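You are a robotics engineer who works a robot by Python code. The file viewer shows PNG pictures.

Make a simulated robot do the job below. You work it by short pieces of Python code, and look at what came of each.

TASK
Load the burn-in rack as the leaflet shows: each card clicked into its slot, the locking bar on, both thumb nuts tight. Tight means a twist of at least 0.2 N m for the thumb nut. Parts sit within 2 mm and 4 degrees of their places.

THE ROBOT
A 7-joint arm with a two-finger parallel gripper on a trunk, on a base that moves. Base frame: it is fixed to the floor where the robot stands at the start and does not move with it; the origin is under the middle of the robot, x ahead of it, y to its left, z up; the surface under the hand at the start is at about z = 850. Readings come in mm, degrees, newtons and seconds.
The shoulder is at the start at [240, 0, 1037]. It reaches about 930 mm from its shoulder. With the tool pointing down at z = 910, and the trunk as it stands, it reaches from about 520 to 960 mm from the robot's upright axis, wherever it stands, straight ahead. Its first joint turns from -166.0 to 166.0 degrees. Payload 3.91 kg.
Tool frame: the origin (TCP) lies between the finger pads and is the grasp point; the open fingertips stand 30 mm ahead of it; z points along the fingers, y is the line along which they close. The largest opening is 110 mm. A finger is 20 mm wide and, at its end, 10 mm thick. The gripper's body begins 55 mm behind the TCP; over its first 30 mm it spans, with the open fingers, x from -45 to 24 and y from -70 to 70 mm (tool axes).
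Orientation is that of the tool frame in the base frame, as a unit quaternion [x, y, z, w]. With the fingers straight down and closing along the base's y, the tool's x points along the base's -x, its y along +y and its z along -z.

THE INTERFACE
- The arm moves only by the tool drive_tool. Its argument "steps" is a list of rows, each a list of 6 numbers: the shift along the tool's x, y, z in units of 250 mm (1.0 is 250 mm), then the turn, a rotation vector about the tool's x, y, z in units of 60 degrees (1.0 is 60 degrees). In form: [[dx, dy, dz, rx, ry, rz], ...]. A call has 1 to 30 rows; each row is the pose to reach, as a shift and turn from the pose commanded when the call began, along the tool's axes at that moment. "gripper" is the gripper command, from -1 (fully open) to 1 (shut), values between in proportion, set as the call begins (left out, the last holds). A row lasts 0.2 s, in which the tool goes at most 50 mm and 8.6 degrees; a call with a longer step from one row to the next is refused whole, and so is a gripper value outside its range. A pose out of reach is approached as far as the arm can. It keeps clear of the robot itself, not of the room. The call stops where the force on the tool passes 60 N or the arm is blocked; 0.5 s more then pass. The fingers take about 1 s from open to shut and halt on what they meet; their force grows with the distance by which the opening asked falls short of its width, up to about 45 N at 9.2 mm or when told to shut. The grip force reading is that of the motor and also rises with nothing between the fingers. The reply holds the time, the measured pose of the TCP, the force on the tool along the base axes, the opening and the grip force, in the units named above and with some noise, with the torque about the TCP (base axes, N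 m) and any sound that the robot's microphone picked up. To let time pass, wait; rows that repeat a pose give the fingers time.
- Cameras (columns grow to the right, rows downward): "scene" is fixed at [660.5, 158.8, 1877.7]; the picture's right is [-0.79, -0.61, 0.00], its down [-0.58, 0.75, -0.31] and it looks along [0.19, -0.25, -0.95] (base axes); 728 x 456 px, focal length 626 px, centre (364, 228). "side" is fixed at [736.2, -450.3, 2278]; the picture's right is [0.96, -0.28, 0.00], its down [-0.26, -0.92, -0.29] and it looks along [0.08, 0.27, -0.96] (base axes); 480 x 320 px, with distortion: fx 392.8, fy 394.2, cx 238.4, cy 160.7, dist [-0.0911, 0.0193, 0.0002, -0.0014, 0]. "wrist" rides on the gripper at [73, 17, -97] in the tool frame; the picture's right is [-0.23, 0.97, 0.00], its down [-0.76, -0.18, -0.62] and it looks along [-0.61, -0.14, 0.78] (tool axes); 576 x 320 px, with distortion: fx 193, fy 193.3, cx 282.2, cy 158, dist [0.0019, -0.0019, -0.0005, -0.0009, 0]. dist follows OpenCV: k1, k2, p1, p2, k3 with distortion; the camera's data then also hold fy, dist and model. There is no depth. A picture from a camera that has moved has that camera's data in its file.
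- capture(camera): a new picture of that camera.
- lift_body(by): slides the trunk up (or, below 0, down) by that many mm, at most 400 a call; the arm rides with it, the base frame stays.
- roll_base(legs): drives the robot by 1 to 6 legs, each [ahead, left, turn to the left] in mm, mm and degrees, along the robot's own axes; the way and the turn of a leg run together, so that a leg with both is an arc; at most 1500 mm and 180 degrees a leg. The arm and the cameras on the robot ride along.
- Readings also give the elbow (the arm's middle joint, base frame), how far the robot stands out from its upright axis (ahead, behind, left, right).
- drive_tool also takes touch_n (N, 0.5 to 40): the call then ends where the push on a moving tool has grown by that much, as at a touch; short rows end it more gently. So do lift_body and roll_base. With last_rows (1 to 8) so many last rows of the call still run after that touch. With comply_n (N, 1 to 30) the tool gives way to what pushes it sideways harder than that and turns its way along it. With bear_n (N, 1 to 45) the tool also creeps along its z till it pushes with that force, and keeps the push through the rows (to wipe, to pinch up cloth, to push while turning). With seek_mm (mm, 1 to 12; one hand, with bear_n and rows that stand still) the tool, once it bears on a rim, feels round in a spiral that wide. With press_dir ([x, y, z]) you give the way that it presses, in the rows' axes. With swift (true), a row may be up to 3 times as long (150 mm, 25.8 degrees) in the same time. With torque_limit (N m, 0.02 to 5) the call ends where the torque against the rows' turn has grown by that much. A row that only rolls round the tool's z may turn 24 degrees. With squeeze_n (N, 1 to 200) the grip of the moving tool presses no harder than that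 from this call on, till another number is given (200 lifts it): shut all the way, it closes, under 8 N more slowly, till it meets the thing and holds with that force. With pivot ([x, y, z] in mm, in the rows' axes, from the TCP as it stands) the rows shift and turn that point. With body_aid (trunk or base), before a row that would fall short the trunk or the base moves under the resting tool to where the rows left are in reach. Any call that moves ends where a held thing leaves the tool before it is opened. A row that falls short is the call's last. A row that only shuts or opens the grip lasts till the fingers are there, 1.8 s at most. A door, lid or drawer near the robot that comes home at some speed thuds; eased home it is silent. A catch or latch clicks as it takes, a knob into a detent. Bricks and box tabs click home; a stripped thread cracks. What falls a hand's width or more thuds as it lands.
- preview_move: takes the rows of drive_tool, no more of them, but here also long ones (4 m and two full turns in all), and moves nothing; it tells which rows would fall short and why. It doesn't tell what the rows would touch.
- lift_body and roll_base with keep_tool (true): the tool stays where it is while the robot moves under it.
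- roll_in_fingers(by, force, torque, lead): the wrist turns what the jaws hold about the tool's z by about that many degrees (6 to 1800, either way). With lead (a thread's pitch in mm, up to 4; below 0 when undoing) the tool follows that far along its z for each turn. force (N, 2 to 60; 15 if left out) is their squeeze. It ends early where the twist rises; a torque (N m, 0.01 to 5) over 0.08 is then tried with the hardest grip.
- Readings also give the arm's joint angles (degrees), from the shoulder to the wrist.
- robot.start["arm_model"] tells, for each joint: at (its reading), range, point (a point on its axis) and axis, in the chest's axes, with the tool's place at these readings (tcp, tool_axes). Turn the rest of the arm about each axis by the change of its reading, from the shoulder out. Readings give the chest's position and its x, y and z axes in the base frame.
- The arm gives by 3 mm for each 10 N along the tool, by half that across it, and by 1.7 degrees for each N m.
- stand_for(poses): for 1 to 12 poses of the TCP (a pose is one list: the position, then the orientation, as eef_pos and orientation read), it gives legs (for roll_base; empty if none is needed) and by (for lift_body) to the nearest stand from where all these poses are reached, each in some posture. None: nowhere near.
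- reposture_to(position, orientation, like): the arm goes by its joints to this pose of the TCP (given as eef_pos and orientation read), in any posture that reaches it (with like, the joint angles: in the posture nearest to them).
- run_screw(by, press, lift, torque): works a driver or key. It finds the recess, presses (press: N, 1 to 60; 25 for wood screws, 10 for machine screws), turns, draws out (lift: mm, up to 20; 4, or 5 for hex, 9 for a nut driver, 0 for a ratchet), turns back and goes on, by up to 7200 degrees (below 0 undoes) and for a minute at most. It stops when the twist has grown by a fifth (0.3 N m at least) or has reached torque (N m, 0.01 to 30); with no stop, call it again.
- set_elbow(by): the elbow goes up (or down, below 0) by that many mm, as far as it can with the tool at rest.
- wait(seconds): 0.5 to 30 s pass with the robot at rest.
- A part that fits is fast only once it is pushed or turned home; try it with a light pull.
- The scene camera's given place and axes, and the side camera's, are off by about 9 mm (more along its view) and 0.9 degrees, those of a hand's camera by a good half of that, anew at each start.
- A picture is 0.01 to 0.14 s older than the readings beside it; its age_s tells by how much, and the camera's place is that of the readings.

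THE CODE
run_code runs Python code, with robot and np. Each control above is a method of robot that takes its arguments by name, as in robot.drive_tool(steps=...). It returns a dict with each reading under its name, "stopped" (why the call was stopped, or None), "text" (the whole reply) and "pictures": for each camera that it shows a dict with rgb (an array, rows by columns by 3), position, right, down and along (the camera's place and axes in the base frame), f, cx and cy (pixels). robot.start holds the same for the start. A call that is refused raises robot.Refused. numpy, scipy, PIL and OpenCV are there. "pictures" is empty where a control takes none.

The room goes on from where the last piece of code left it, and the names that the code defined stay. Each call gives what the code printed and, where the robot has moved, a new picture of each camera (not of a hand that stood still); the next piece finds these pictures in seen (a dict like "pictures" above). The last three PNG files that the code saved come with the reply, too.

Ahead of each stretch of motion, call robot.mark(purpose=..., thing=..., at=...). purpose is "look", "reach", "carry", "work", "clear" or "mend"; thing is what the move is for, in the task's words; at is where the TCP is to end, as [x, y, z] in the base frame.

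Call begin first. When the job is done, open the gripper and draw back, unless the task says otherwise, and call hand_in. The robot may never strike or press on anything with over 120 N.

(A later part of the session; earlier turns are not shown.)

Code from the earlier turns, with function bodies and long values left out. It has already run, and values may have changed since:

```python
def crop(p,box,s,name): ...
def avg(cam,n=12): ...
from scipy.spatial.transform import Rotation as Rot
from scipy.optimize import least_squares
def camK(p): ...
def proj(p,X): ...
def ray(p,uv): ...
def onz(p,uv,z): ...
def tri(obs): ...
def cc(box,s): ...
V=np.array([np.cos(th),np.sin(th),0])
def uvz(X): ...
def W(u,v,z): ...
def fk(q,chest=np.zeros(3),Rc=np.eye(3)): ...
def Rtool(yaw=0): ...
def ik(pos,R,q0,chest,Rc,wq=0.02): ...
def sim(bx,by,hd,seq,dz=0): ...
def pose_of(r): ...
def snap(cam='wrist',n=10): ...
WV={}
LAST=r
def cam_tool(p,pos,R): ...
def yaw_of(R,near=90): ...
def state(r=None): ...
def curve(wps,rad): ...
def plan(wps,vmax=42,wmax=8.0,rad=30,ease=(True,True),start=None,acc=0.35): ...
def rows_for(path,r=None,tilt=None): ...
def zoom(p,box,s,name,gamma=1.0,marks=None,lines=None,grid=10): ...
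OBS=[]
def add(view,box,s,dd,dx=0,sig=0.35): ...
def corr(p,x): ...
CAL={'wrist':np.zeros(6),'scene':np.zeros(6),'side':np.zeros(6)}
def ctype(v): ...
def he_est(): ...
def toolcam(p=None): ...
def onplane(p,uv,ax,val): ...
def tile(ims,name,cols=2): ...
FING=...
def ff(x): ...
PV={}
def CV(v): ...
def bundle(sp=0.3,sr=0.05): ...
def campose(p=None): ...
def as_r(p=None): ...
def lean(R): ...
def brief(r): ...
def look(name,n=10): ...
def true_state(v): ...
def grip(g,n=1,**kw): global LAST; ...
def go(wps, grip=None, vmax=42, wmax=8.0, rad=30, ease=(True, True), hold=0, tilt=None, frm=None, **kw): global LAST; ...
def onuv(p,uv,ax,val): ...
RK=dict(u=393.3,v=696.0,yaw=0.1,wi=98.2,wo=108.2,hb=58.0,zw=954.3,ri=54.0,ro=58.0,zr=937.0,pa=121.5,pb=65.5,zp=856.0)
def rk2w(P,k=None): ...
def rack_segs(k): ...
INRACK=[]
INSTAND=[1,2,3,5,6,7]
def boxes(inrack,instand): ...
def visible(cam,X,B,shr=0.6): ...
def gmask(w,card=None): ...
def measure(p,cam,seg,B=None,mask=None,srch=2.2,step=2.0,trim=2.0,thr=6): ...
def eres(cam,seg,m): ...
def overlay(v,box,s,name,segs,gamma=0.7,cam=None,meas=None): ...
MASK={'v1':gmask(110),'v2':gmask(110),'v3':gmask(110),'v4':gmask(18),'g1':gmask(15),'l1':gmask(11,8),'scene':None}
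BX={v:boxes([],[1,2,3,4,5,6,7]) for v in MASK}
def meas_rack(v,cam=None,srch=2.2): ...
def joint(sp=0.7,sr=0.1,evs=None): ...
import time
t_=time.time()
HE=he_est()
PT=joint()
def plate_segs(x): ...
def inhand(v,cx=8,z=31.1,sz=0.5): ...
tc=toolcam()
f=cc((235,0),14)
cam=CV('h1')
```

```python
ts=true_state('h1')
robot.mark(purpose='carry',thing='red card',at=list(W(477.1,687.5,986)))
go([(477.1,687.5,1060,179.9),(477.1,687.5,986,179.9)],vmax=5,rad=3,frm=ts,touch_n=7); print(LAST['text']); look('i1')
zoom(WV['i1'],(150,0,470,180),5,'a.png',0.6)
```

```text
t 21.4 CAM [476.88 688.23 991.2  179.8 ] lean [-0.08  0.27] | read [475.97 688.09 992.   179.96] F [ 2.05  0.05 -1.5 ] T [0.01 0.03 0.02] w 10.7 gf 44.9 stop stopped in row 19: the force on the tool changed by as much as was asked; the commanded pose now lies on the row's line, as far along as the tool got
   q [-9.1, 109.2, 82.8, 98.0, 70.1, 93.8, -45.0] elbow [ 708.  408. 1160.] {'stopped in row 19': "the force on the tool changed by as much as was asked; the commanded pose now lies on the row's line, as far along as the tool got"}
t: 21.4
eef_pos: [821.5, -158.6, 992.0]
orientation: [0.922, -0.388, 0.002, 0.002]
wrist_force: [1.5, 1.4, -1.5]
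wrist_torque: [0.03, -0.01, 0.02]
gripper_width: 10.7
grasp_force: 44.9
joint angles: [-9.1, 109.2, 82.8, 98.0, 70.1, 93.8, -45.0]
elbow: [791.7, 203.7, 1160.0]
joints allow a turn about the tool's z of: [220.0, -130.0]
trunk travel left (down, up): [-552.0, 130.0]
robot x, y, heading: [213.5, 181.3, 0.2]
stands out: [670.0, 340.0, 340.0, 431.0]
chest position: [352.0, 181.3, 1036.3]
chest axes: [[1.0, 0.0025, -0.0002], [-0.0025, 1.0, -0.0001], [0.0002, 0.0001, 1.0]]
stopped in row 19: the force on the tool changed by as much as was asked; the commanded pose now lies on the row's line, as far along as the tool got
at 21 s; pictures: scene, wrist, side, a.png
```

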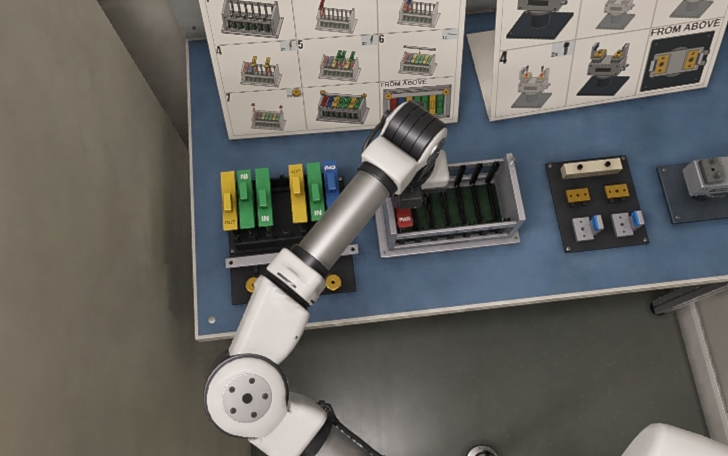

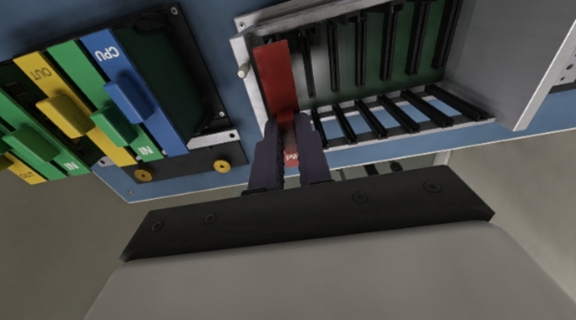

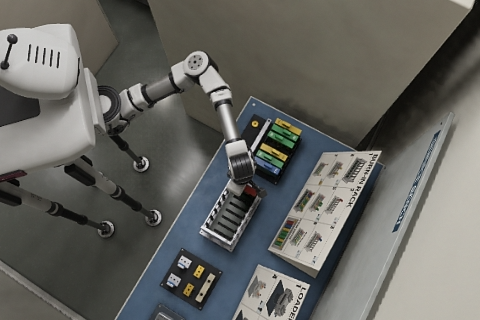

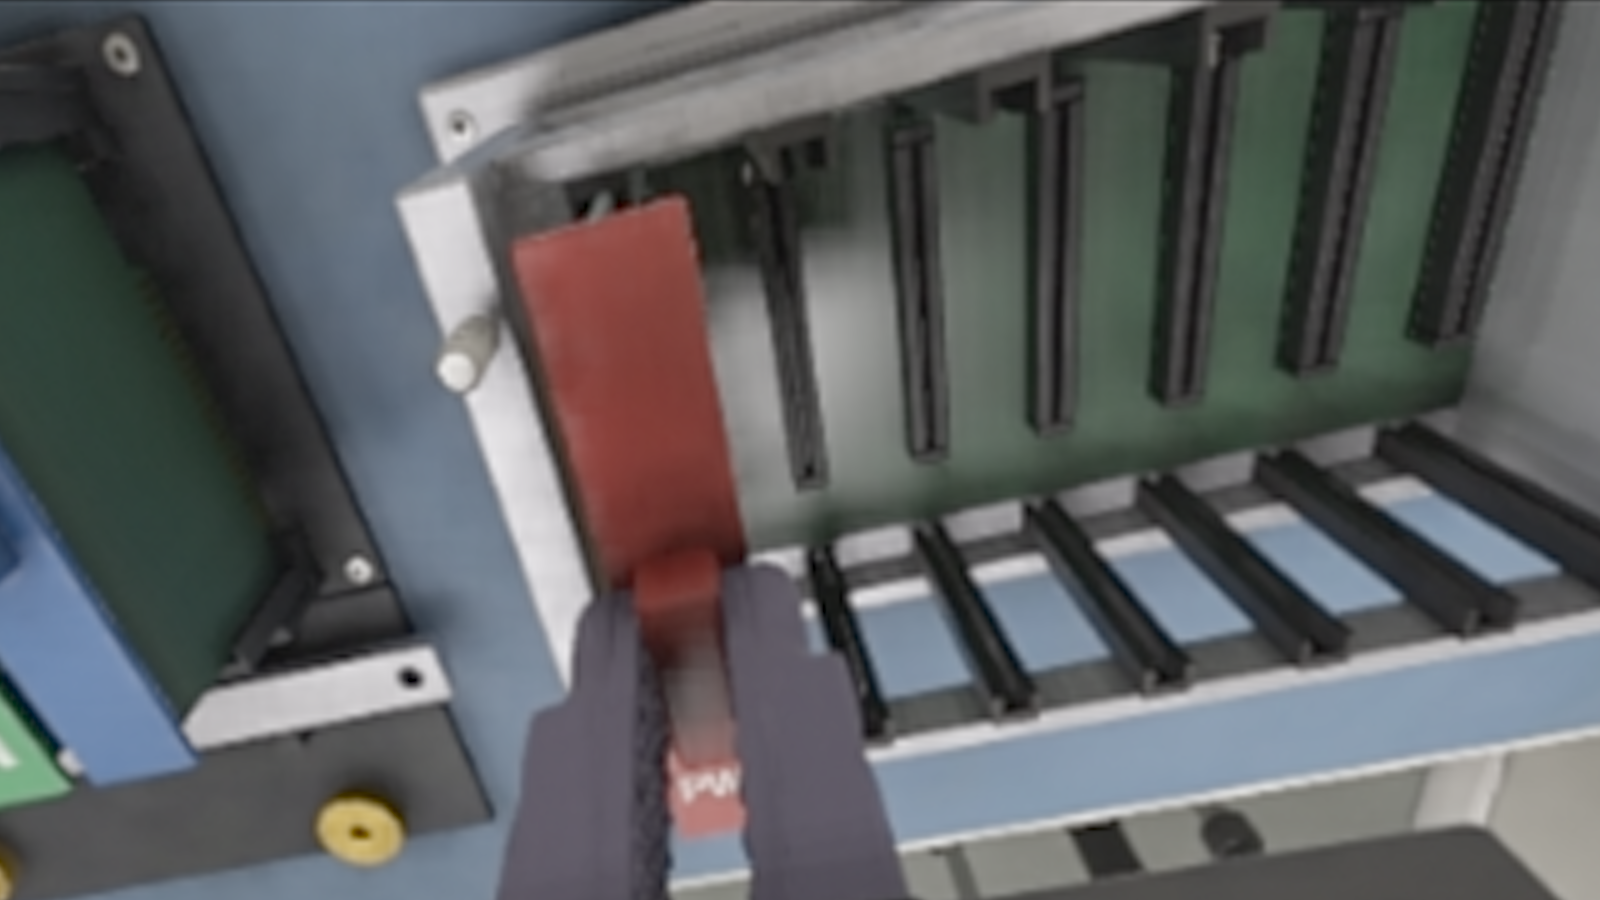

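```python
def locate(v,w=10.7,card=8,verbose=False,pts=None,extra=None):
    MASK_=gmask(w,card); B=boxes(INRACK,INSTAND); base=corr(WV[v],CAL['wrist']); x=np.zeros(6); S=rack_segs(RK)
    back=(np.array(base['position'])@V>RK['v'])
    S={n:s for n,s in S.items() if n not in(('Bri','Bro') if back else ('Fri','Fro','Fpl'))}
    if extra: S.update(extra)
    for sr in(2.6,1.5):
        cam=corr(base,x); M={n:measure(WV[v],cam,s,B,MASK_,sr) for n,s in S.items()}; M={n:m for n,m in M.items() if m is not None}
        def f(x):
            cam=corr(base,x); return np.concatenate([eres(cam,S[n],m)/(0.25*max(1,len(m[0])/3)**.5) for n,m in M.items()]+[x/np.r_[[0.9]*3,[0.08]*3]])
        s=least_squares(f,x,loss='soft_l1',f_scale=0.5); x=s.x
    PV[v]=x; ts=true_state(v)
    print(v,'vision',ts,'corr',x)
    if verbose: print({n:(len(m[0]),round(float(np.median(eres(CV(v),S[n],m))),2)) for n,m in M.items()})
    WV[v]['meas']=M
    return ts
ts=locate('i1',verbose=True); inhand('i1')
robot.mark(purpose='work',thing='red card',at=list(W(477.1,687.5,985.5)))
go([(477.1,687.7,975,179.9)],vmax=2.5,frm=np.r_[ts[:4],0,0],touch_n=30); print(LAST['text']); look('p1'); locate('p1'); inhand('p1',sz=1.5)
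```

```text
i1 vision [477.16 688.21 992.04 179.81   0.     0.31] corr [-0.11  0.64 -0.61 -0.02  0.07  0.06]
{'Lwi': (6, 1.08), 'Lwo': (30, -0.18), 'LwB': (5, -0.1), 'Lpl': (5, -0.16), 'Rwi': (72, 0.08), 'Rwo': (47, -0.04), 'RwF': (4, 0.02), 'Bpl': (14, 0.12), 'Fri': (42, 0.07), 'Fro': (79, -0.03)}
in hand [ 8.15 -0.17 30.78  0.49 50.06 11.  ] {'l': (55, -0.01), 'r': (56, -0.01), 'near': (32, 0.01), 'far': (8, -0.04)}
t 23.6 CAM [477.11 687.52 986.23 179.85] lean [0.09 0.53] | read [477.46 688.   985.7  179.7 ] F [ 5.42 -2.67 19.  ] T [ 0.12  0.09 -0.02] w 10.7 gf 44.7 stop None
   q [-9.1, 108.7, 83.4, 98.5, 70.9, 93.2, -45.2] elbow [ 709.  413. 1157.] {'heard': 'snap'}
t: 23.6
eef_pos: [822.5, -157.5, 985.7]
orientation: [0.921, -0.39, 0.004, 0.0]
wrist_force: [2.0, 5.7, 19.0]
wrist_torque: [0.15, 0.02, -0.02]
gripper_width: 10.7
grasp_force: 44.7
joint angles: [-9.1, 108.7, 83.4, 98.5, 70.9, 93.2, -45.2]
elbow: [795.6, 201.6, 1156.9]
joints allow a turn about the tool's z of: [220.0, -130.0]
trunk travel left (down, up): [-552.0, 130.0]
robot x, y, heading: [213.5, 181.3, 0.2]
stands out: [670.0, 340.0, 340.0, 430.0]
chest position: [352.3, 181.6, 1036.9]
chest axes: [[1.0, 0.0026, 0.0011], [-0.0026, 1.0, -0.0011], [-0.0011, 0.0011, 1.0]]
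heard: snap
p1 vision [476.78 687.54 985.96 179.77   0.24   0.59] corr [ 0.7  -0.17  0.14 -0.03  0.17  0.04]
in hand [ 8.2  -0.08 30.52  0.47 50.02 10.92] {'l': (52, 0.04), 'r': (56, -0.03), 'near': (30, 0.01), 'far': (8, -0.04)}
at 24 s; pictures: scene, wrist, side
```

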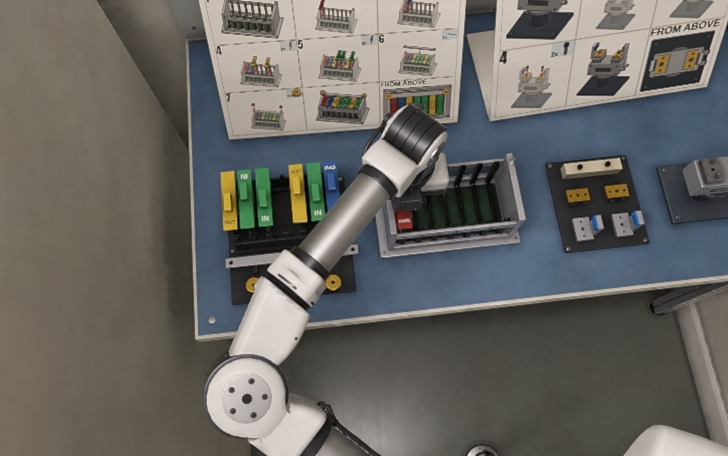

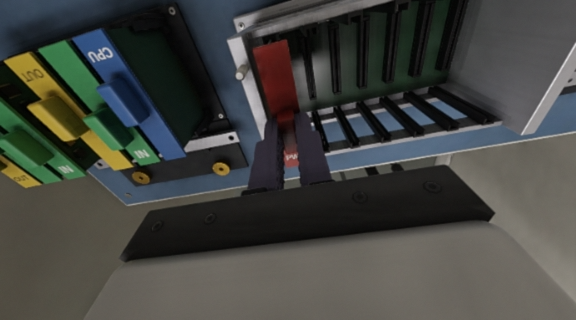

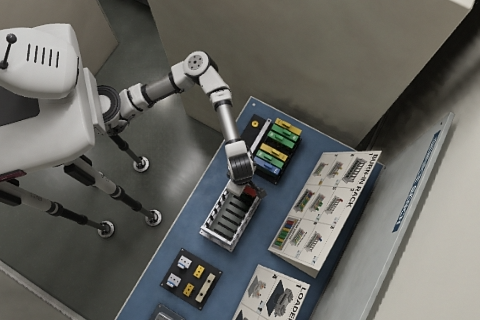

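```python
CU={1:752.0,2:725.4,3:696.0,5:641.0,6:611.8,7:585.0}; HV={1:718.3,2:734.3,3:718.3,5:734.2,6:718.0,7:734.2}
def run_path(path,frm,grip=None,**kw):
    global LAST
    R=Rot.from_matrix(Rtool(frm[3])); a={'eef_pos':W(*frm[:3]),'orientation':R.as_quat()}
    rows=rows_for(np.array(path),a); assert len(rows)<=30,len(rows)
    if grip is not None: kw['gripper']=float(np.clip(1-2*grip/110,-1,1))
    LAST=robot.drive_tool(steps=rows,**kw); brief(LAST); return LAST
def release(cmd,zrest=985.8,w=15.5,zup=1012):
    cmd=np.array(cmd,float); p=cmd.copy(); p[2]=zrest; top=cmd.copy(); top[2]=zup
    path=[p,p,p]+list(plan([top],vmax=20,start=p,ease=(True,False)))
    run_path(path,cmd,grip=w); return top
robot.mark(purpose='clear',thing='red card',at=list(W(477.1,687.7,1012)))
top=release((477.1,687.7,975,179.9)); INRACK.append(1)
robot.mark(purpose='reach',thing='blue card',at=list(W(CU[7],HV[7],981.5)))
go([(477.1,687.7,1022,179.9),(CU[7],HV[7],1022,180),(CU[7],HV[7],1005,180)],vmax=32,rad=12); look('a7')
ts=locate('a7',15.5,None,True)
zoom(WV['a7'],(150,0,470,180),5,'a.png',0.7,marks=proj(CV('a7'),[PT[n] for n in PT if n[0]=='c' and n[1]!='4']))
```

```text
t 25.8 CAM [ 476.3   688.65 1011.77  179.78] lean [0.02 0.63] | read [ 475.26  687.11 1012.7   179.7 ] F [-0.43 -0.7   0.7 ] T [ 0.01 -0.01  0.02] w 15.7 gf 0.1 stop None
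   q [-8.9, 110.8, 81.4, 96.8, 68.7, 95.2, -44.6] elbow [ 704.  407. 1171.] {}
t 27.8 CAM [ 586.9   733.06 1005.54  180.06] lean [-0.09 -0.08] | read [ 586.27  734.1  1005.    180.06] F [-0.08 -0.78  0.1 ] T [-0.   -0.03 -0.02] w 15.7 gf 0.0 stop None
   q [-11.2, 108.1, 84.6, 81.9, 72.6, 97.7, -27.0] elbow [ 717.  403. 1155.] {}
a7 vision [ 586.64  733.36 1004.2   179.96    0.09   -0.46] corr [ 0.49 -2.03  0.78  0.4   0.14 -0.02]
{'Lwi': (41, 0.15), 'Lwo': (47, -0.1), 'LwB': (5, 0.3), 'Lpl': (47, -0.14), 'Bpl': (70, -0.29), 'Fri': (33, 0.01), 'Fro': (75, 0.04), 'Fpl': (6, 0.29)}
at 28 s; pictures: scene, wrist, side, a.png
```

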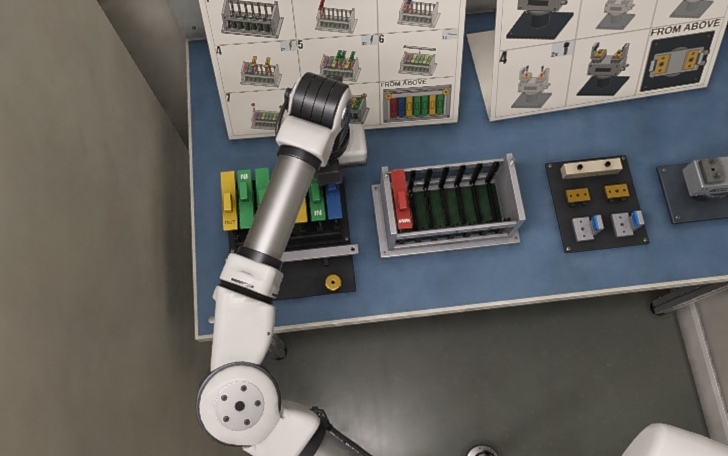

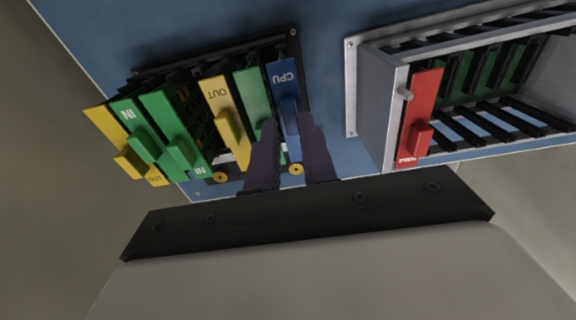

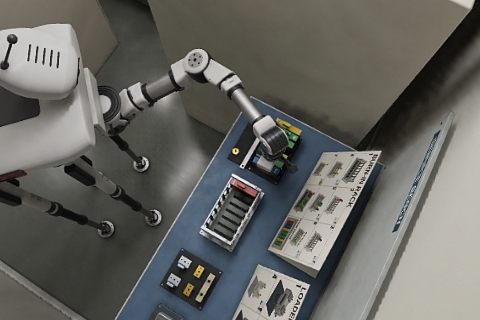

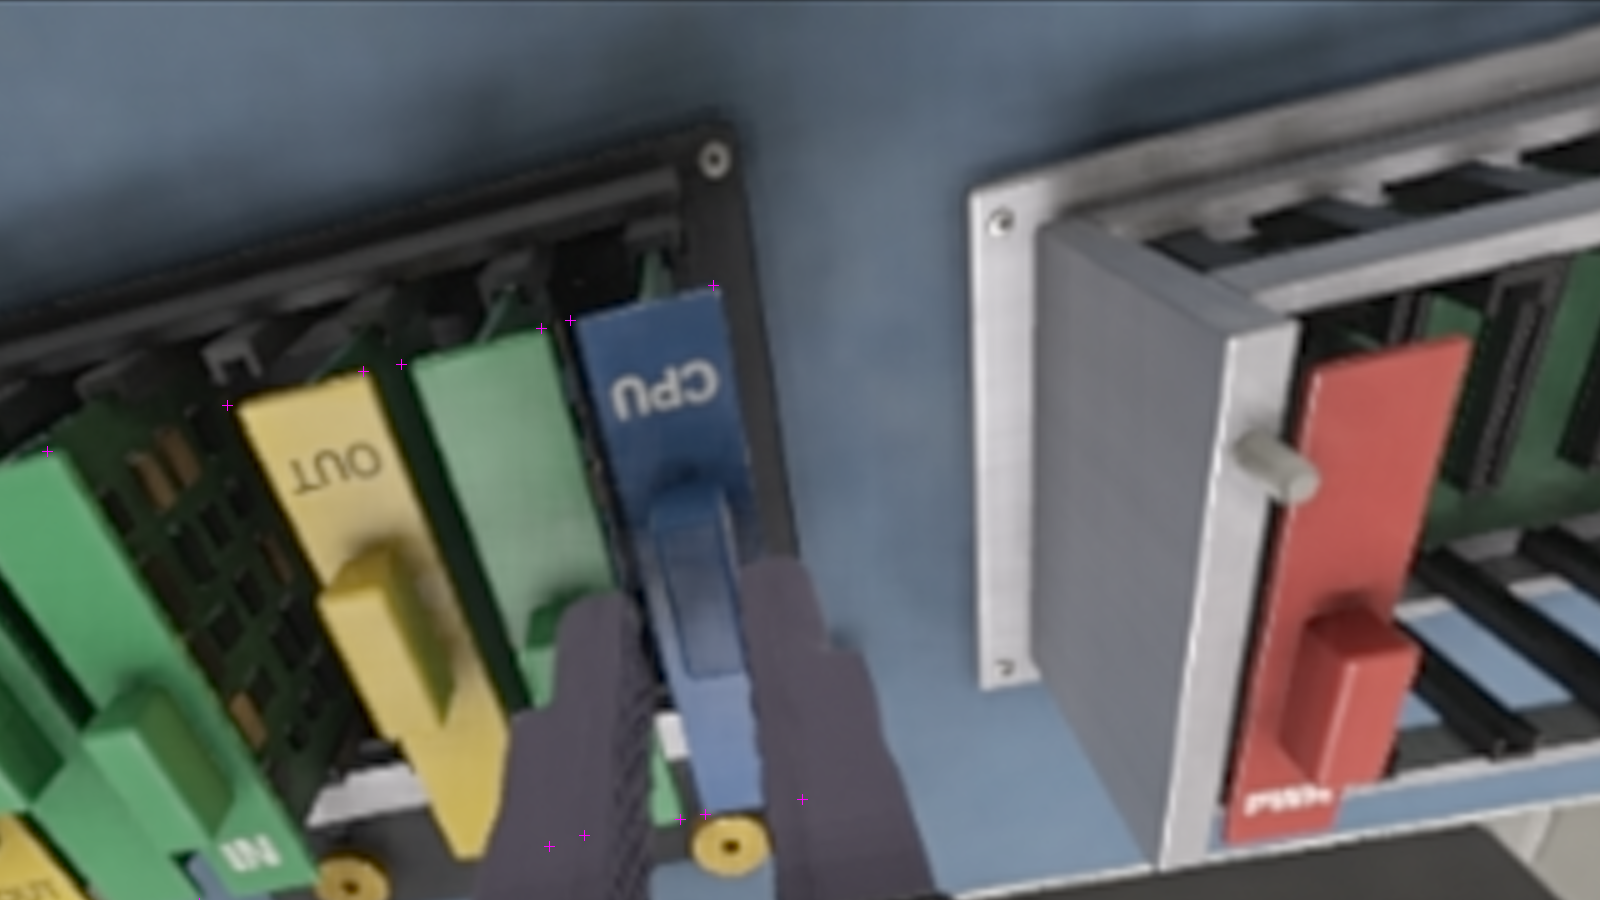

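```python
def card_segs(x,name):  # u,v,z,yaw,roll
    t=np.radians(x[3]); P=lambda a,b_:W(x[0]+a*np.cos(t)+b_*np.sin(t),x[1]-a*np.sin(t)+b_*np.cos(t),x[2]+a*np.radians(x[4]))
    return {name+'l':np.array([P(11,-50),P(11,50)]),name+'r':np.array([P(-11,-50),P(-11,50)]),name+'B':np.array([P(-11,50),P(11,50)]),name+'F':np.array([P(-11,-50),P(11,-50)])}
def fit_card(x0,views,sig=(2,2,1,1,1)):
    x=np.array(x0,float); x0=x.copy()
    for sr in(2.2,1.4):
        S=card_segs(x,''); D=[]
        for v,B,mk in views:
            cam=CV(v)
            for n,s in S.items():
                m=measure(WV[v],cam,s,B,mk,sr,step=1.5)
                if m is not None: D.append((cam,n,m))
        def f(x):
            S=card_segs(x,''); return np.concatenate([eres(cam,S[n],m)/(0.25*max(1,len(m[0])/3)**.5) for cam,n,m in D]+[(x-x0)/np.array(sig)])
        x=least_squares(f,x,loss='soft_l1',f_scale=0.5).x
    return x
SC={}
for j in CU:
    SC[j]=fit_card([CU[j],726.2,950.5,0,0],[(v,BX[v],MASK[v]) for v in('v3','v4','g1','l1','h1')]); print(j,SC[j])
RC={1:np.array([RK['u']+84,RK['v']+0.2,955.2,-0.1,0])}
def locate(v,w=10.7,card=8,verbose=False,skip=(),sr0=2.6):
    MASK_=gmask(w,card); B=boxes(INRACK,INSTAND); base=corr(WV[v],CAL['wrist']); x=np.zeros(6); S=rack_segs(RK)
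    cu=uvz(base['position'])-[RK['u'],RK['v'],0]
    drop=set(skip)|({'Bri','Bro'} if cu[1]>30 else {'Fri','Fro'} if cu[1]<-30 else set())
    if cu[1]>60: drop.add('Bpl')
    if cu[1]<-60: drop.add('Fpl')
    if cu[0]>130: drop.add('Lpl')
    if cu[0]<-130: drop.add('Rpl')
    for j in INSTAND: S.update(card_segs(SC[j],'s%d'%j))
    for j in INRACK: S.update(card_segs(RC[j],'r%d'%j))
    S={n:s for n,s in S.items() if n not in drop}
    for sr in(sr0,1.8,1.3):
        cam=corr(base,x); M={n:measure(WV[v],cam,s,B,MASK_,sr) for n,s in S.items()}; M={n:m for n,m in M.items() if m is not None}
        def f(x):
            cam=corr(base,x); return np.concatenate([eres(cam,S[n],m)/((0.25 if n[0] not in 'rs' else 0.35)*max(1,len(m[0])/3)**.5) for n,m in M.items()]+[x/np.r_[[0.9]*3,[0.06]*3]])
        rho=lambda z:np.array([2*((1+z)**.5-1),(1+z)**-.5,-.5*(1+z)**-1.5])
        def loss(z):
            r_=rho(z); r_[0,-6:]=z[-6:]; r_[1,-6:]=1; r_[2,-6:]=0; return r_
        s=least_squares(f,x,loss=loss,f_scale=0.5); x=s.x
    PV[v]=x; ts=true_state(v); E={n:round(float(np.median(eres(CV(v),S[n],m))),2) for n,m in M.items()}
    print(v,'vision',ts,'corr',x,'med|e| %.2f'%np.median(np.abs(list(E.values()))))
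    if verbose: print(E)
    WV[v]['meas']=M; WV[v]['B']=B; WV[v]['mask']=MASK_
    return ts
ts=locate('a7',15.5,None,True)
print(fit_card(RC[1],[('a7',WV['a7']['B'],WV['a7']['mask'])]))
```

```text
1 [752.02 726.4  951.19  -0.1    0.73]
2 [725.44 726.47 951.04  -0.07  -0.35]
3 [696.08 726.56 951.07  -0.21   0.66]
5 [641.34 726.51 950.97  -0.24   0.32]
6 [611.99 726.37 950.87  -0.26   1.81]
7 [585.24 726.25 950.67  -0.13   1.21]
a7 vision [ 587.42  733.53 1005.45  180.09   -0.03   -0.11] corr [-0.55 -0.4  -0.15  0.03  0.02  0.06] med|e| 0.09
{'Lwi': 0.09, 'Lwo': -0.03, 'LwB': 0.16, 'Fri': 0.06, 'Fro': 0.06, 'Fpl': -0.11, 's1l': -0.08, 's1r': -0.09, 's1B': 0.14, 's1F': -0.01, 's2l': 0.11, 's2r': -0.05, 's2B': -0.07, 's2F': -0.07, 's3l': -0.0, 's3r': 0.09, 's3B': 0.02, 's3F': 0.03, 's5l': -0.02, 's5r': 0.08, 's5B': 0.21, 's6l': -0.23, 's6r': 0.47, 's6B': -0.05, 's7l': -0.13, 's7r': -0.18, 's7B': -0.51, 's7F': -0.2, 'r1l': 0.09, 'r1r': -0.2, 'r1B': 0.3}
[477.41 695.47 955.23  -0.79  -0.38]
at 28 s; pictures: none, as the robot has not moved
```

```python
for j in SC: CU[j]=SC[j][0]; HV[j]=SC[j][1]+(8 if j in(2,5,7) else -8)
frm=ts.copy(); frm[0]-=0.7
go([(CU[7],HV[7],998,179.9),(CU[7],HV[7],982,179.9)],vmax=5,rad=3,frm=frm,touch_n=5); look('g7'); ts=locate('g7',15.5,None)
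if LAST['stopped'] is None and abs(ts[0]-CU[7])<1.3:
    grip(1); INSTAND.remove(7); zg=ts[2]-950.9
    robot.mark(purpose='carry',thing='blue card',at=list(W(449.3,687.5,1066)))
    go([(None,None,1098,None)],vmax=28,ease=(True,False)); look('l7'); xh=inhand('l7',-8,zg)
    zoom(WV['l7'],(200,0,400,180),6,'a.png',0.6)
```

```text
t 29.7 CAM [586.73 734.18 982.19 180.09] lean [-0.14 -0.21] | read [586.23 736.15 982.   180.06] F [ 0.07 -0.35 -0.9 ] T [ 0.01 -0.01  0.01] w 15.7 gf 0.1 stop None
   q [-11.5, 106.5, 86.0, 83.4, 73.9, 95.8, -27.7] elbow [ 719.  399. 1144.] {}
g7 vision [586.21 734.48 982.14 180.13  -0.05  -0.18] corr [ 0.55 -0.32 -0.23 -0.01  0.05  0.09] med|e| 0.10
t 30.4 CAM [585.71 735.11 982.88 179.98] lean [-0.08 -0.19] | read [585.44 735.66 982.1  180.06] F [-0.64  0.08 -0.1 ] T [-0.02  0.01  0.02] w 11.2 gf 45.2 stop None
   q [-11.4, 106.5, 86.0, 83.4, 73.9, 95.8, -27.7] elbow [ 723.  405. 1142.] {'mean force': [-0.08, -0.04, 0.09]}
t 32.0 CAM [ 584.68  734.25 1096.99  180.03] lean [-0.06 -0.19] | read [ 584.59  734.97 1095.4   180.06] F [-0.14 -0.14 -0.6 ] T [-0.01  0.01  0.01] w 11.1 gf 45.5 stop None
   q [-7.9, 114.9, 80.9, 72.2, 68.2, 105.5, -23.6] elbow [ 691.  407. 1194.] {}
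in hand [-8.76  0.4  31.13  0.1  50.04 10.93] {'l': (43, 0.0), 'r': (30, -0.22), 'near': (28, -0.06), 'far': (6, 0.0)}
at 32 s; pictures: scene, wrist, side, a.png
```

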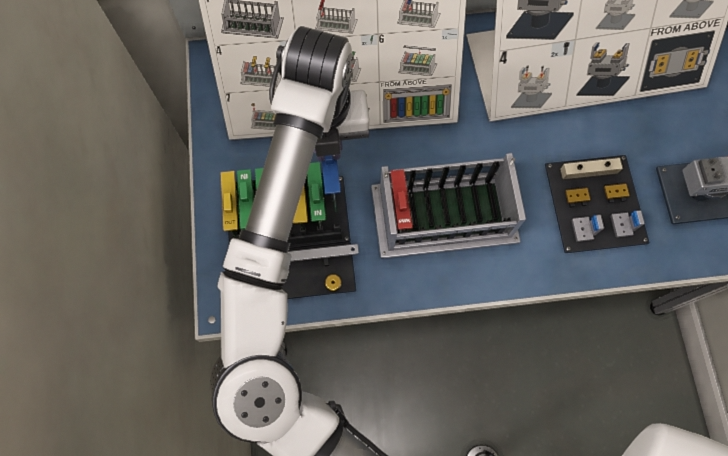

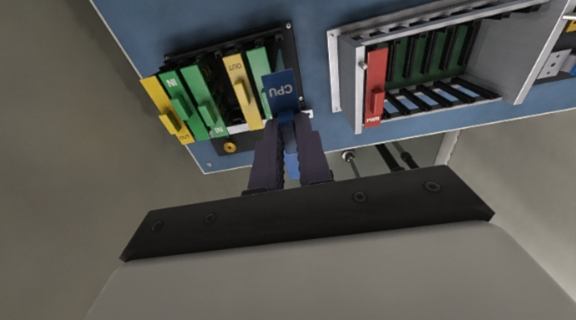

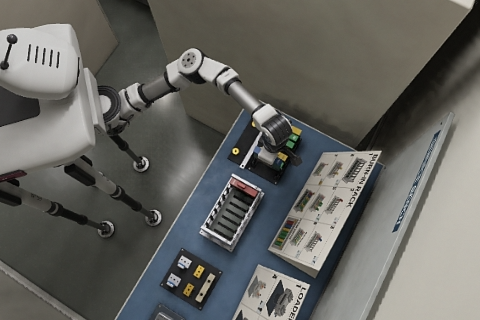

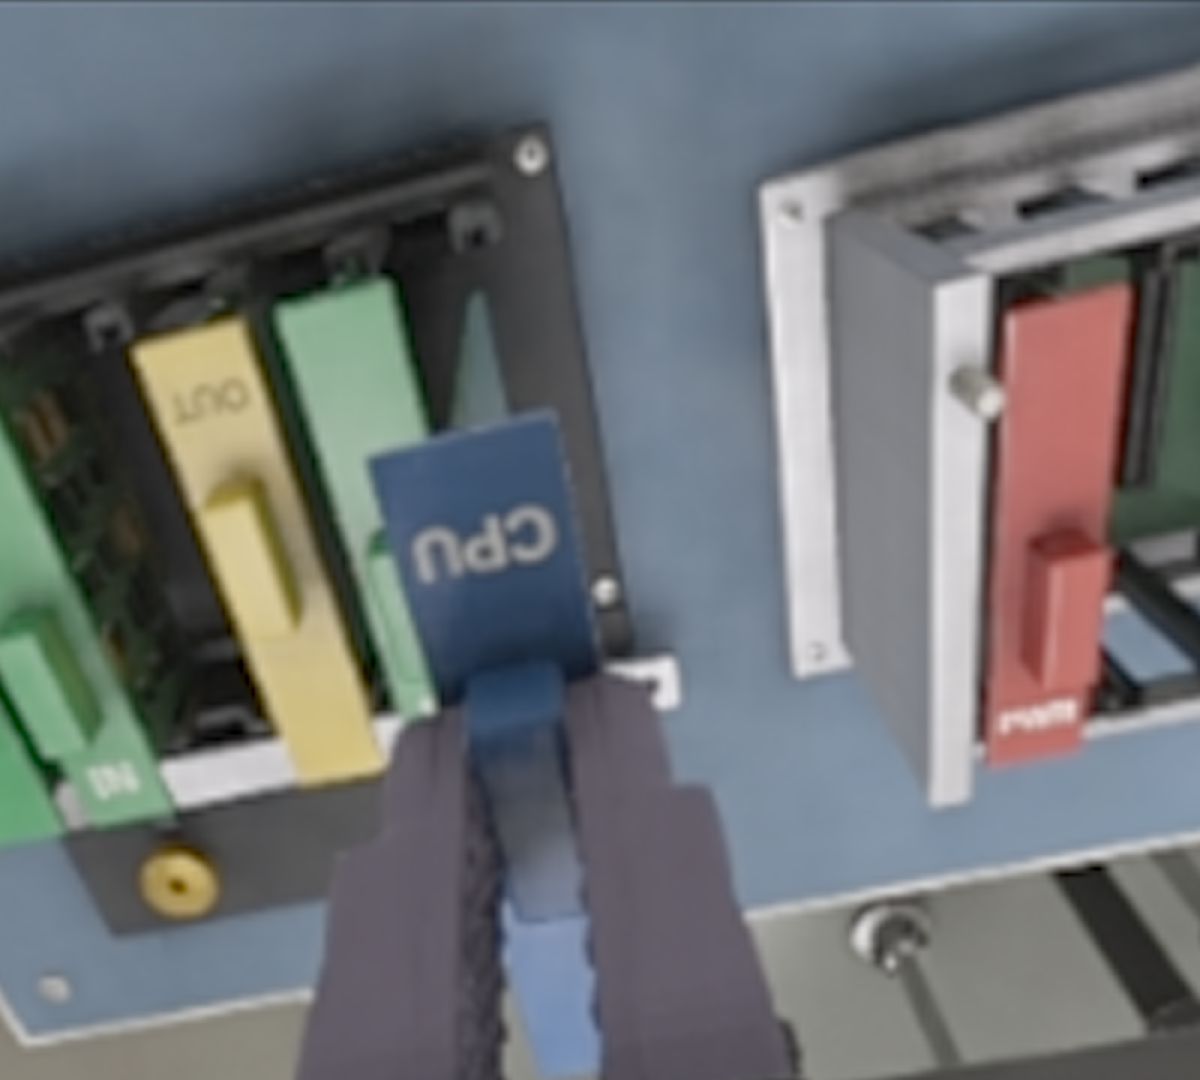

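```python
SLOT=lambda j:RK['u']+28*(4-j)
robot.mark(purpose='carry',thing='blue card',at=list(W(SLOT(2),686.8,1066)))
go([(572,729,1107,160),(SLOT(2),686.8,1107,-0.1),(SLOT(2),686.8,1066,-0.1)],vmax=32,wmax=8.4,rad=10); look('h2',16)
ts=locate('h2',11,-8,True); xh=inhand('h2',-8.5,zg)
overlay('h2',(100,0,420,170),5,'a.png',rack_segs(RK),0.55,meas=WV['h2']['meas'])
zoom(WV['h2'],(245,15,315,90),14,'b.png',0.5)
```

```text
t 37.6 CAM [ 448.16  687.32 1066.16    0.01] lean [0.12 0.03] | read [ 449.24  687.52 1066.1    -0.2 ] F [-0.64 -0.77  0.9 ] T [-0.04 -0.01  0.  ] w 11.1 gf 44.8 stop None
   q [-2.8, 107.3, 71.8, 91.8, 71.4, 106.9, 131.2] elbow [ 683.  437. 1157.] {}
h2 vision [ 449.28  687.93 1066.27   -0.13    0.22   -0.01] corr [ 1.26  0.45  0.13 -0.06  0.02 -0.16] med|e| 0.20
{'Lwi': 0.3, 'Lwo': -0.0, 'LwF': -0.39, 'LwB': -0.4, 'Lpl': -0.3, 'Rwi': 0.2, 'Rwo': -0.2, 'RwF': -0.35, 'RwB': 0.3, 'Rpl': 0.2, 'Bri': -0.15, 'Bro': -0.3, 's1l': -0.1, 's1r': -0.1, 's1B': -0.29, 's2l': -0.05, 's2r': 0.1, 's2B': -0.19, 's2F': 0.41, 's3l': 0.0, 's3r': 0.1, 's3B': -0.09, 's3F': 0.41, 's5l': -0.1, 's5r': 0.05, 's5B': -0.1, 's5F': 0.61, 's6l': -0.2, 's6r': 0.0, 's6B': 0.0, 's6F': 0.36, 'r1l': -0.1, 'r1r': -0.1, 'r1F': 0.2}
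in hand [-8.57  0.22 31.72  0.21 49.87 11.07] {'l': (42, -0.04), 'r': (31, 0.03), 'near': (29, 0.02), 'far': (6, 0.01)}
at 38 s; pictures: scene, wrist, side, a.png, b.png
```

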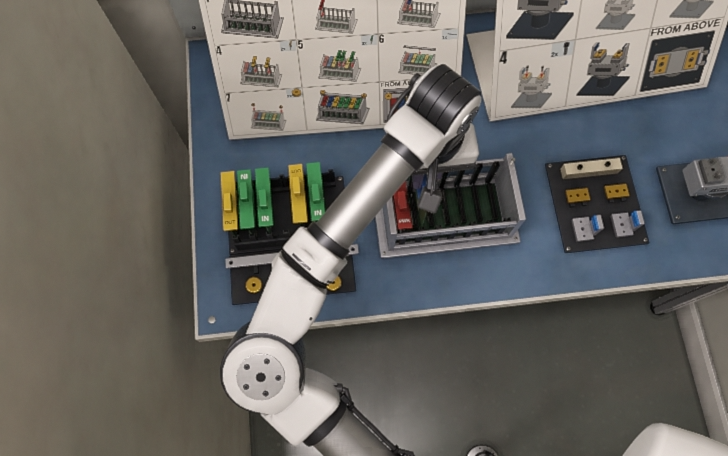

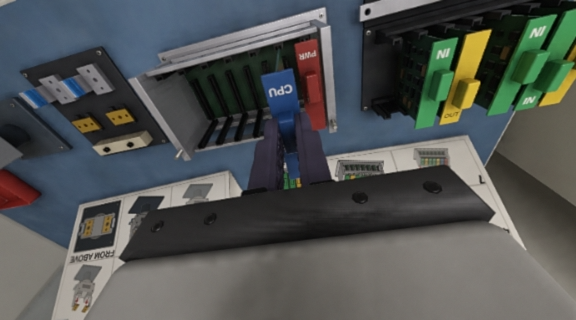

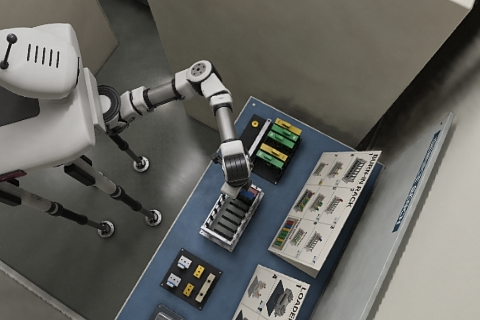

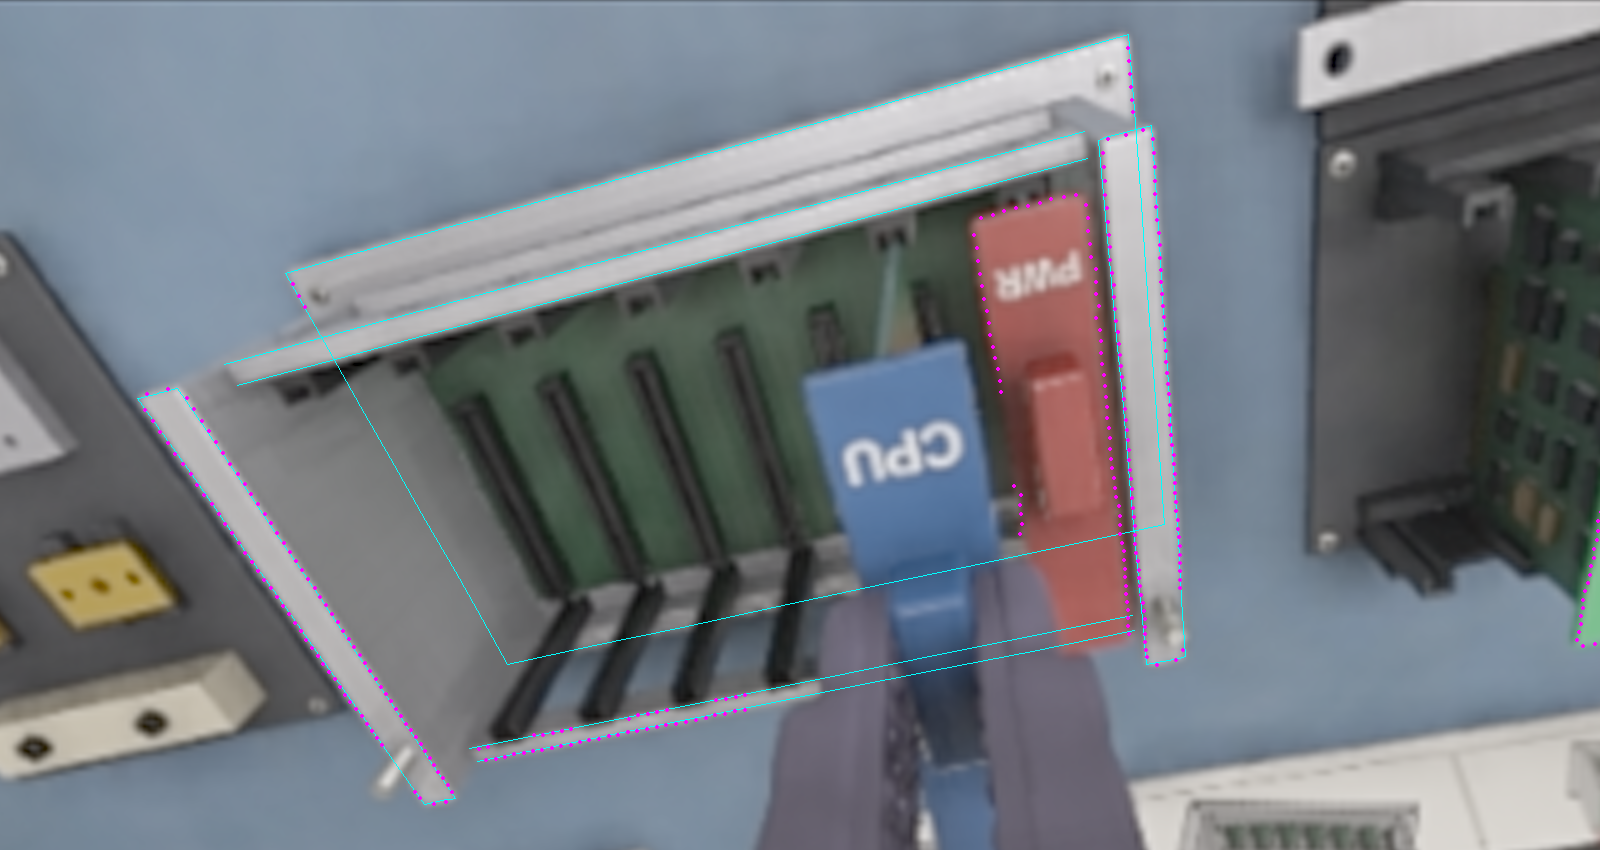

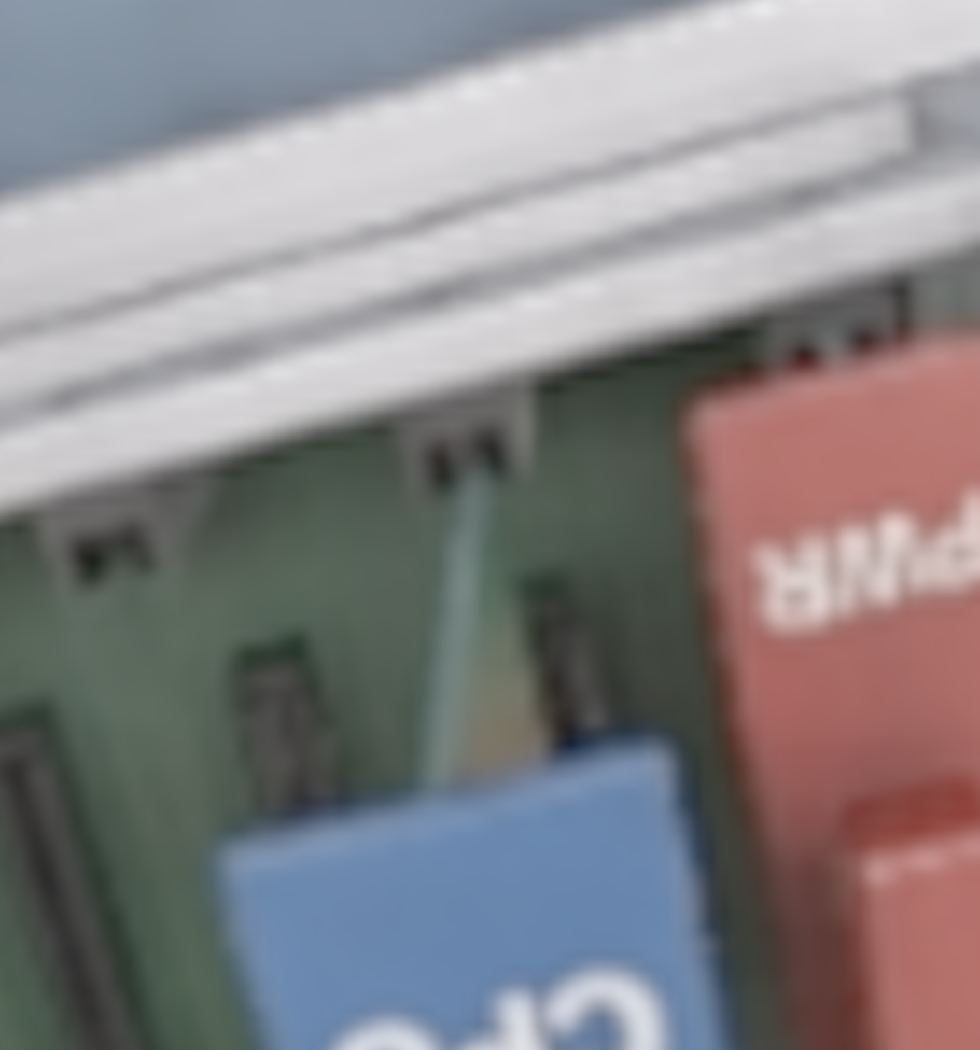

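```python
def insert(j,tag,ts,cx,zg,yaw,thing,vv=None):
    sgn=1 if yaw>90 else -1
    u=SLOT(j); v=(RK['v']+0.15-sgn*cx) if vv is None else vv; zs=955.2+zg
    robot.mark(purpose='carry',thing=thing,at=list(W(u,v,zs)))
    go([(u,v,ts[2]-5,yaw),(u,v,zs,yaw)],vmax=5,rad=3,frm=ts,touch_n=7); look('i'+tag); t2=locate('i'+tag,11,cx)
    if t2[2]>zs+9: print('stopped high'); return None
    robot.mark(purpose='work',thing=thing,at=list(W(u,v,zs)))
    cmd=np.array([t2[0],t2[1],zs-11,t2[3]])
    go([cmd],vmax=2.5,frm=np.r_[t2[:4],0,0],touch_n=30); look('p'+tag); t3=locate('p'+tag,11,cx); x=inhand('p'+tag,cx,zg,1.0)
    print('plate top',t3[2]-x[2],'heard',LAST.get('heard'))
    return cmd,t3
res=insert(2,'2',ts,-8.55,31.3,-0.1,'blue card')
```

```text
t 42.0 CAM [448.5  686.3  992.14  -0.15] lean [-0.17  0.33] | read [448.81 687.1  992.2   -0.04] F [ 0.13 -0.85  0.  ] T [-0.04  0.02  0.  ] w 11.1 gf 45.4 stop stopped in row 19: the force on the tool changed by as much as was asked; the commanded pose now lies on the row's line, as far along as the tool got
   q [-5.7, 105.0, 79.3, 98.7, 73.5, 97.5, 130.4] elbow [ 700.  426. 1137.] {'stopped in row 19': "the force on the tool changed by as much as was asked; the commanded pose now lies on the row's line, as far along as the tool got"}
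i2 vision [449.18 686.75 991.81  -0.28  -0.2    0.27] corr [ 1.02  0.14  0.43 -0.06  0.12 -0.07] med|e| 0.23
t 44.0 CAM [448.3  686.29 985.4   -0.13] lean [-0.05  0.49] | read [449.44 686.32 986.    -0.04] F [ 0.84 -0.86 20.7 ] T [ 0.16  0.07 -0.03] w 11.1 gf 45.2 stop None
   q [-5.6, 104.6, 79.9, 99.0, 74.2, 97.0, 130.2] elbow [ 700.  430. 1135.] {'heard': 'snap'}
p2 vision [448.79 686.48 986.14  -0.24   0.03   0.45] corr [ 0.53  0.63 -0.52 -0.05  0.01 -0.12] med|e| 0.24
in hand [-8.86  0.23 32.14 -0.17 49.96 11.13] {'l': (45, -0.0), 'r': (31, 0.01), 'near': (29, -0.01), 'far': (4, 0.04)}
plate top 953.9996247442213 heard snap
at 44 s; pictures: scene, wrist, side
```

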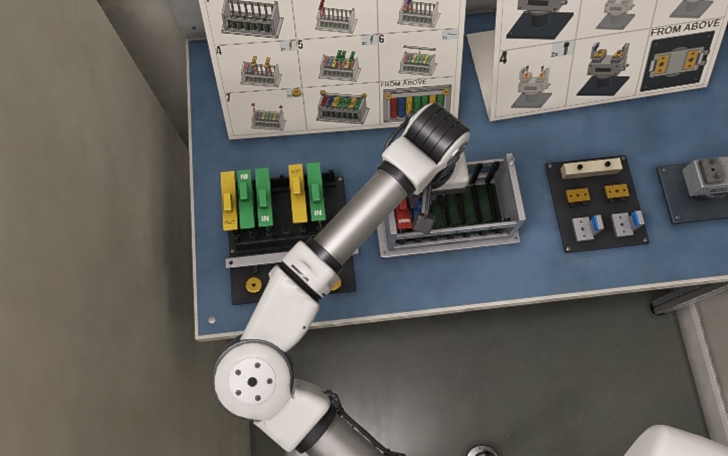

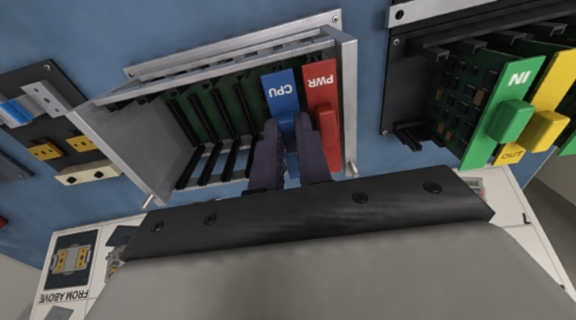

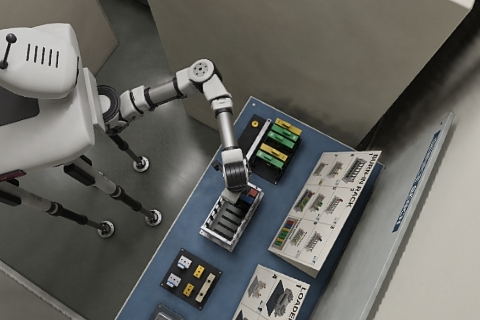

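```python
def seat(j): 
    INRACK.append(j); RC[j]=np.array([SLOT(j),RK['v']+0.15,955.2,-0.15,0])
def leave_and_reach(cmd,zrest,thing,nxt,tgt,yaw,w=15.5,ztr=1022):
    cmd=np.array(cmd,float); p=cmd.copy(); p[2]=zrest; top=cmd.copy(); top[2]=1004
    robot.mark(purpose='clear',thing=thing,at=list(W(*top[:3])))
    run_path([p,p,p,p+[0,0,7,0],top],cmd,grip=w)
    robot.mark(purpose='reach',thing=nxt,at=list(W(tgt[0],tgt[1],982)))
    go([(None,None,ztr,None),(tgt[0],tgt[1],ztr,yaw),(tgt[0],tgt[1],1005,yaw)],vmax=36,wmax=8.4,rad=12)
pa=np.array([(449,687,1022,0),(CU[5],HV[5],1022,0),(CU[5],HV[5],982,0),(CU[5],HV[5],1100,0),(630,730,1107,20),(421,687,1107,180)],float)
pv=robot.preview_move(steps=rows_for(pa))['text']; print(pv)
if 'every row' in pv:
    leave_and_reach(res[0],986,'blue card','yellow card',(CU[5]-0.7,HV[5]),-0.1); seat(2)
    look('a5'); ts=locate('a5',15.5,None,True)
```

```text
every row is in reach
t 45.4 CAM [ 448.14  686.98 1005.93   -0.16] lean [ 0.03 -0.02] | read [ 448.94  686.25 1005.6    -0.05] F [-0.78 -0.2  -0.6 ] T [0.01 0.04 0.  ] w 15.7 gf 0.1 stop None
   q [-5.1, 106.1, 78.5, 97.3, 72.4, 99.0, 130.7] elbow [ 699.  432. 1143.] {}
t 47.7 CAM [ 640.19  734.95 1004.42   -0.21] lean [ 0.06 -0.02] | read [ 640.94  734.31 1002.9    -0.05] F [-0.35  0.22 -0.2 ] T [-0.03  0.01  0.01] w 15.7 gf 0.1 stop None
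   q [-13.6, 103.3, 80.2, 77.9, 78.8, 102.2, 159.3] elbow [ 733.  396. 1127.] {}
a5 vision [ 641.57  735.09 1004.     -0.22    0.06   -0.03] corr [ 1.39 -0.36  0.22 -0.02  0.01 -0.01] med|e| 0.15
{'Lwi': -0.1, 'Lwo': 0.09, 'LwF': -0.06, 'LwB': -0.17, 'Bri': -0.12, 'Bro': -0.16, 'Bpl': -0.47, 'Fpl': 0.46, 's1l': -0.46, 's1r': 0.31, 's1B': -0.3, 's2l': -0.1, 's2r': 0.17, 's2B': -0.14, 's2F': -0.15, 's3l': -0.13, 's3r': -0.16, 's3B': 0.06, 's3F': 0.15, 's5l': 0.11, 's5r': -0.1, 's5B': 0.07, 's5F': 0.43, 's6l': -0.1, 's6r': -0.11, 's6F': 0.32, 'r1l': 0.4, 'r1r': -0.3, 'r1B': 0.29, 'r1F': -0.12, 'r2l': 0.11, 'r2r': 0.12, 'r2B': -0.21, 'r2F': -0.98}
at 48 s; pictures: scene, wrist, side
```

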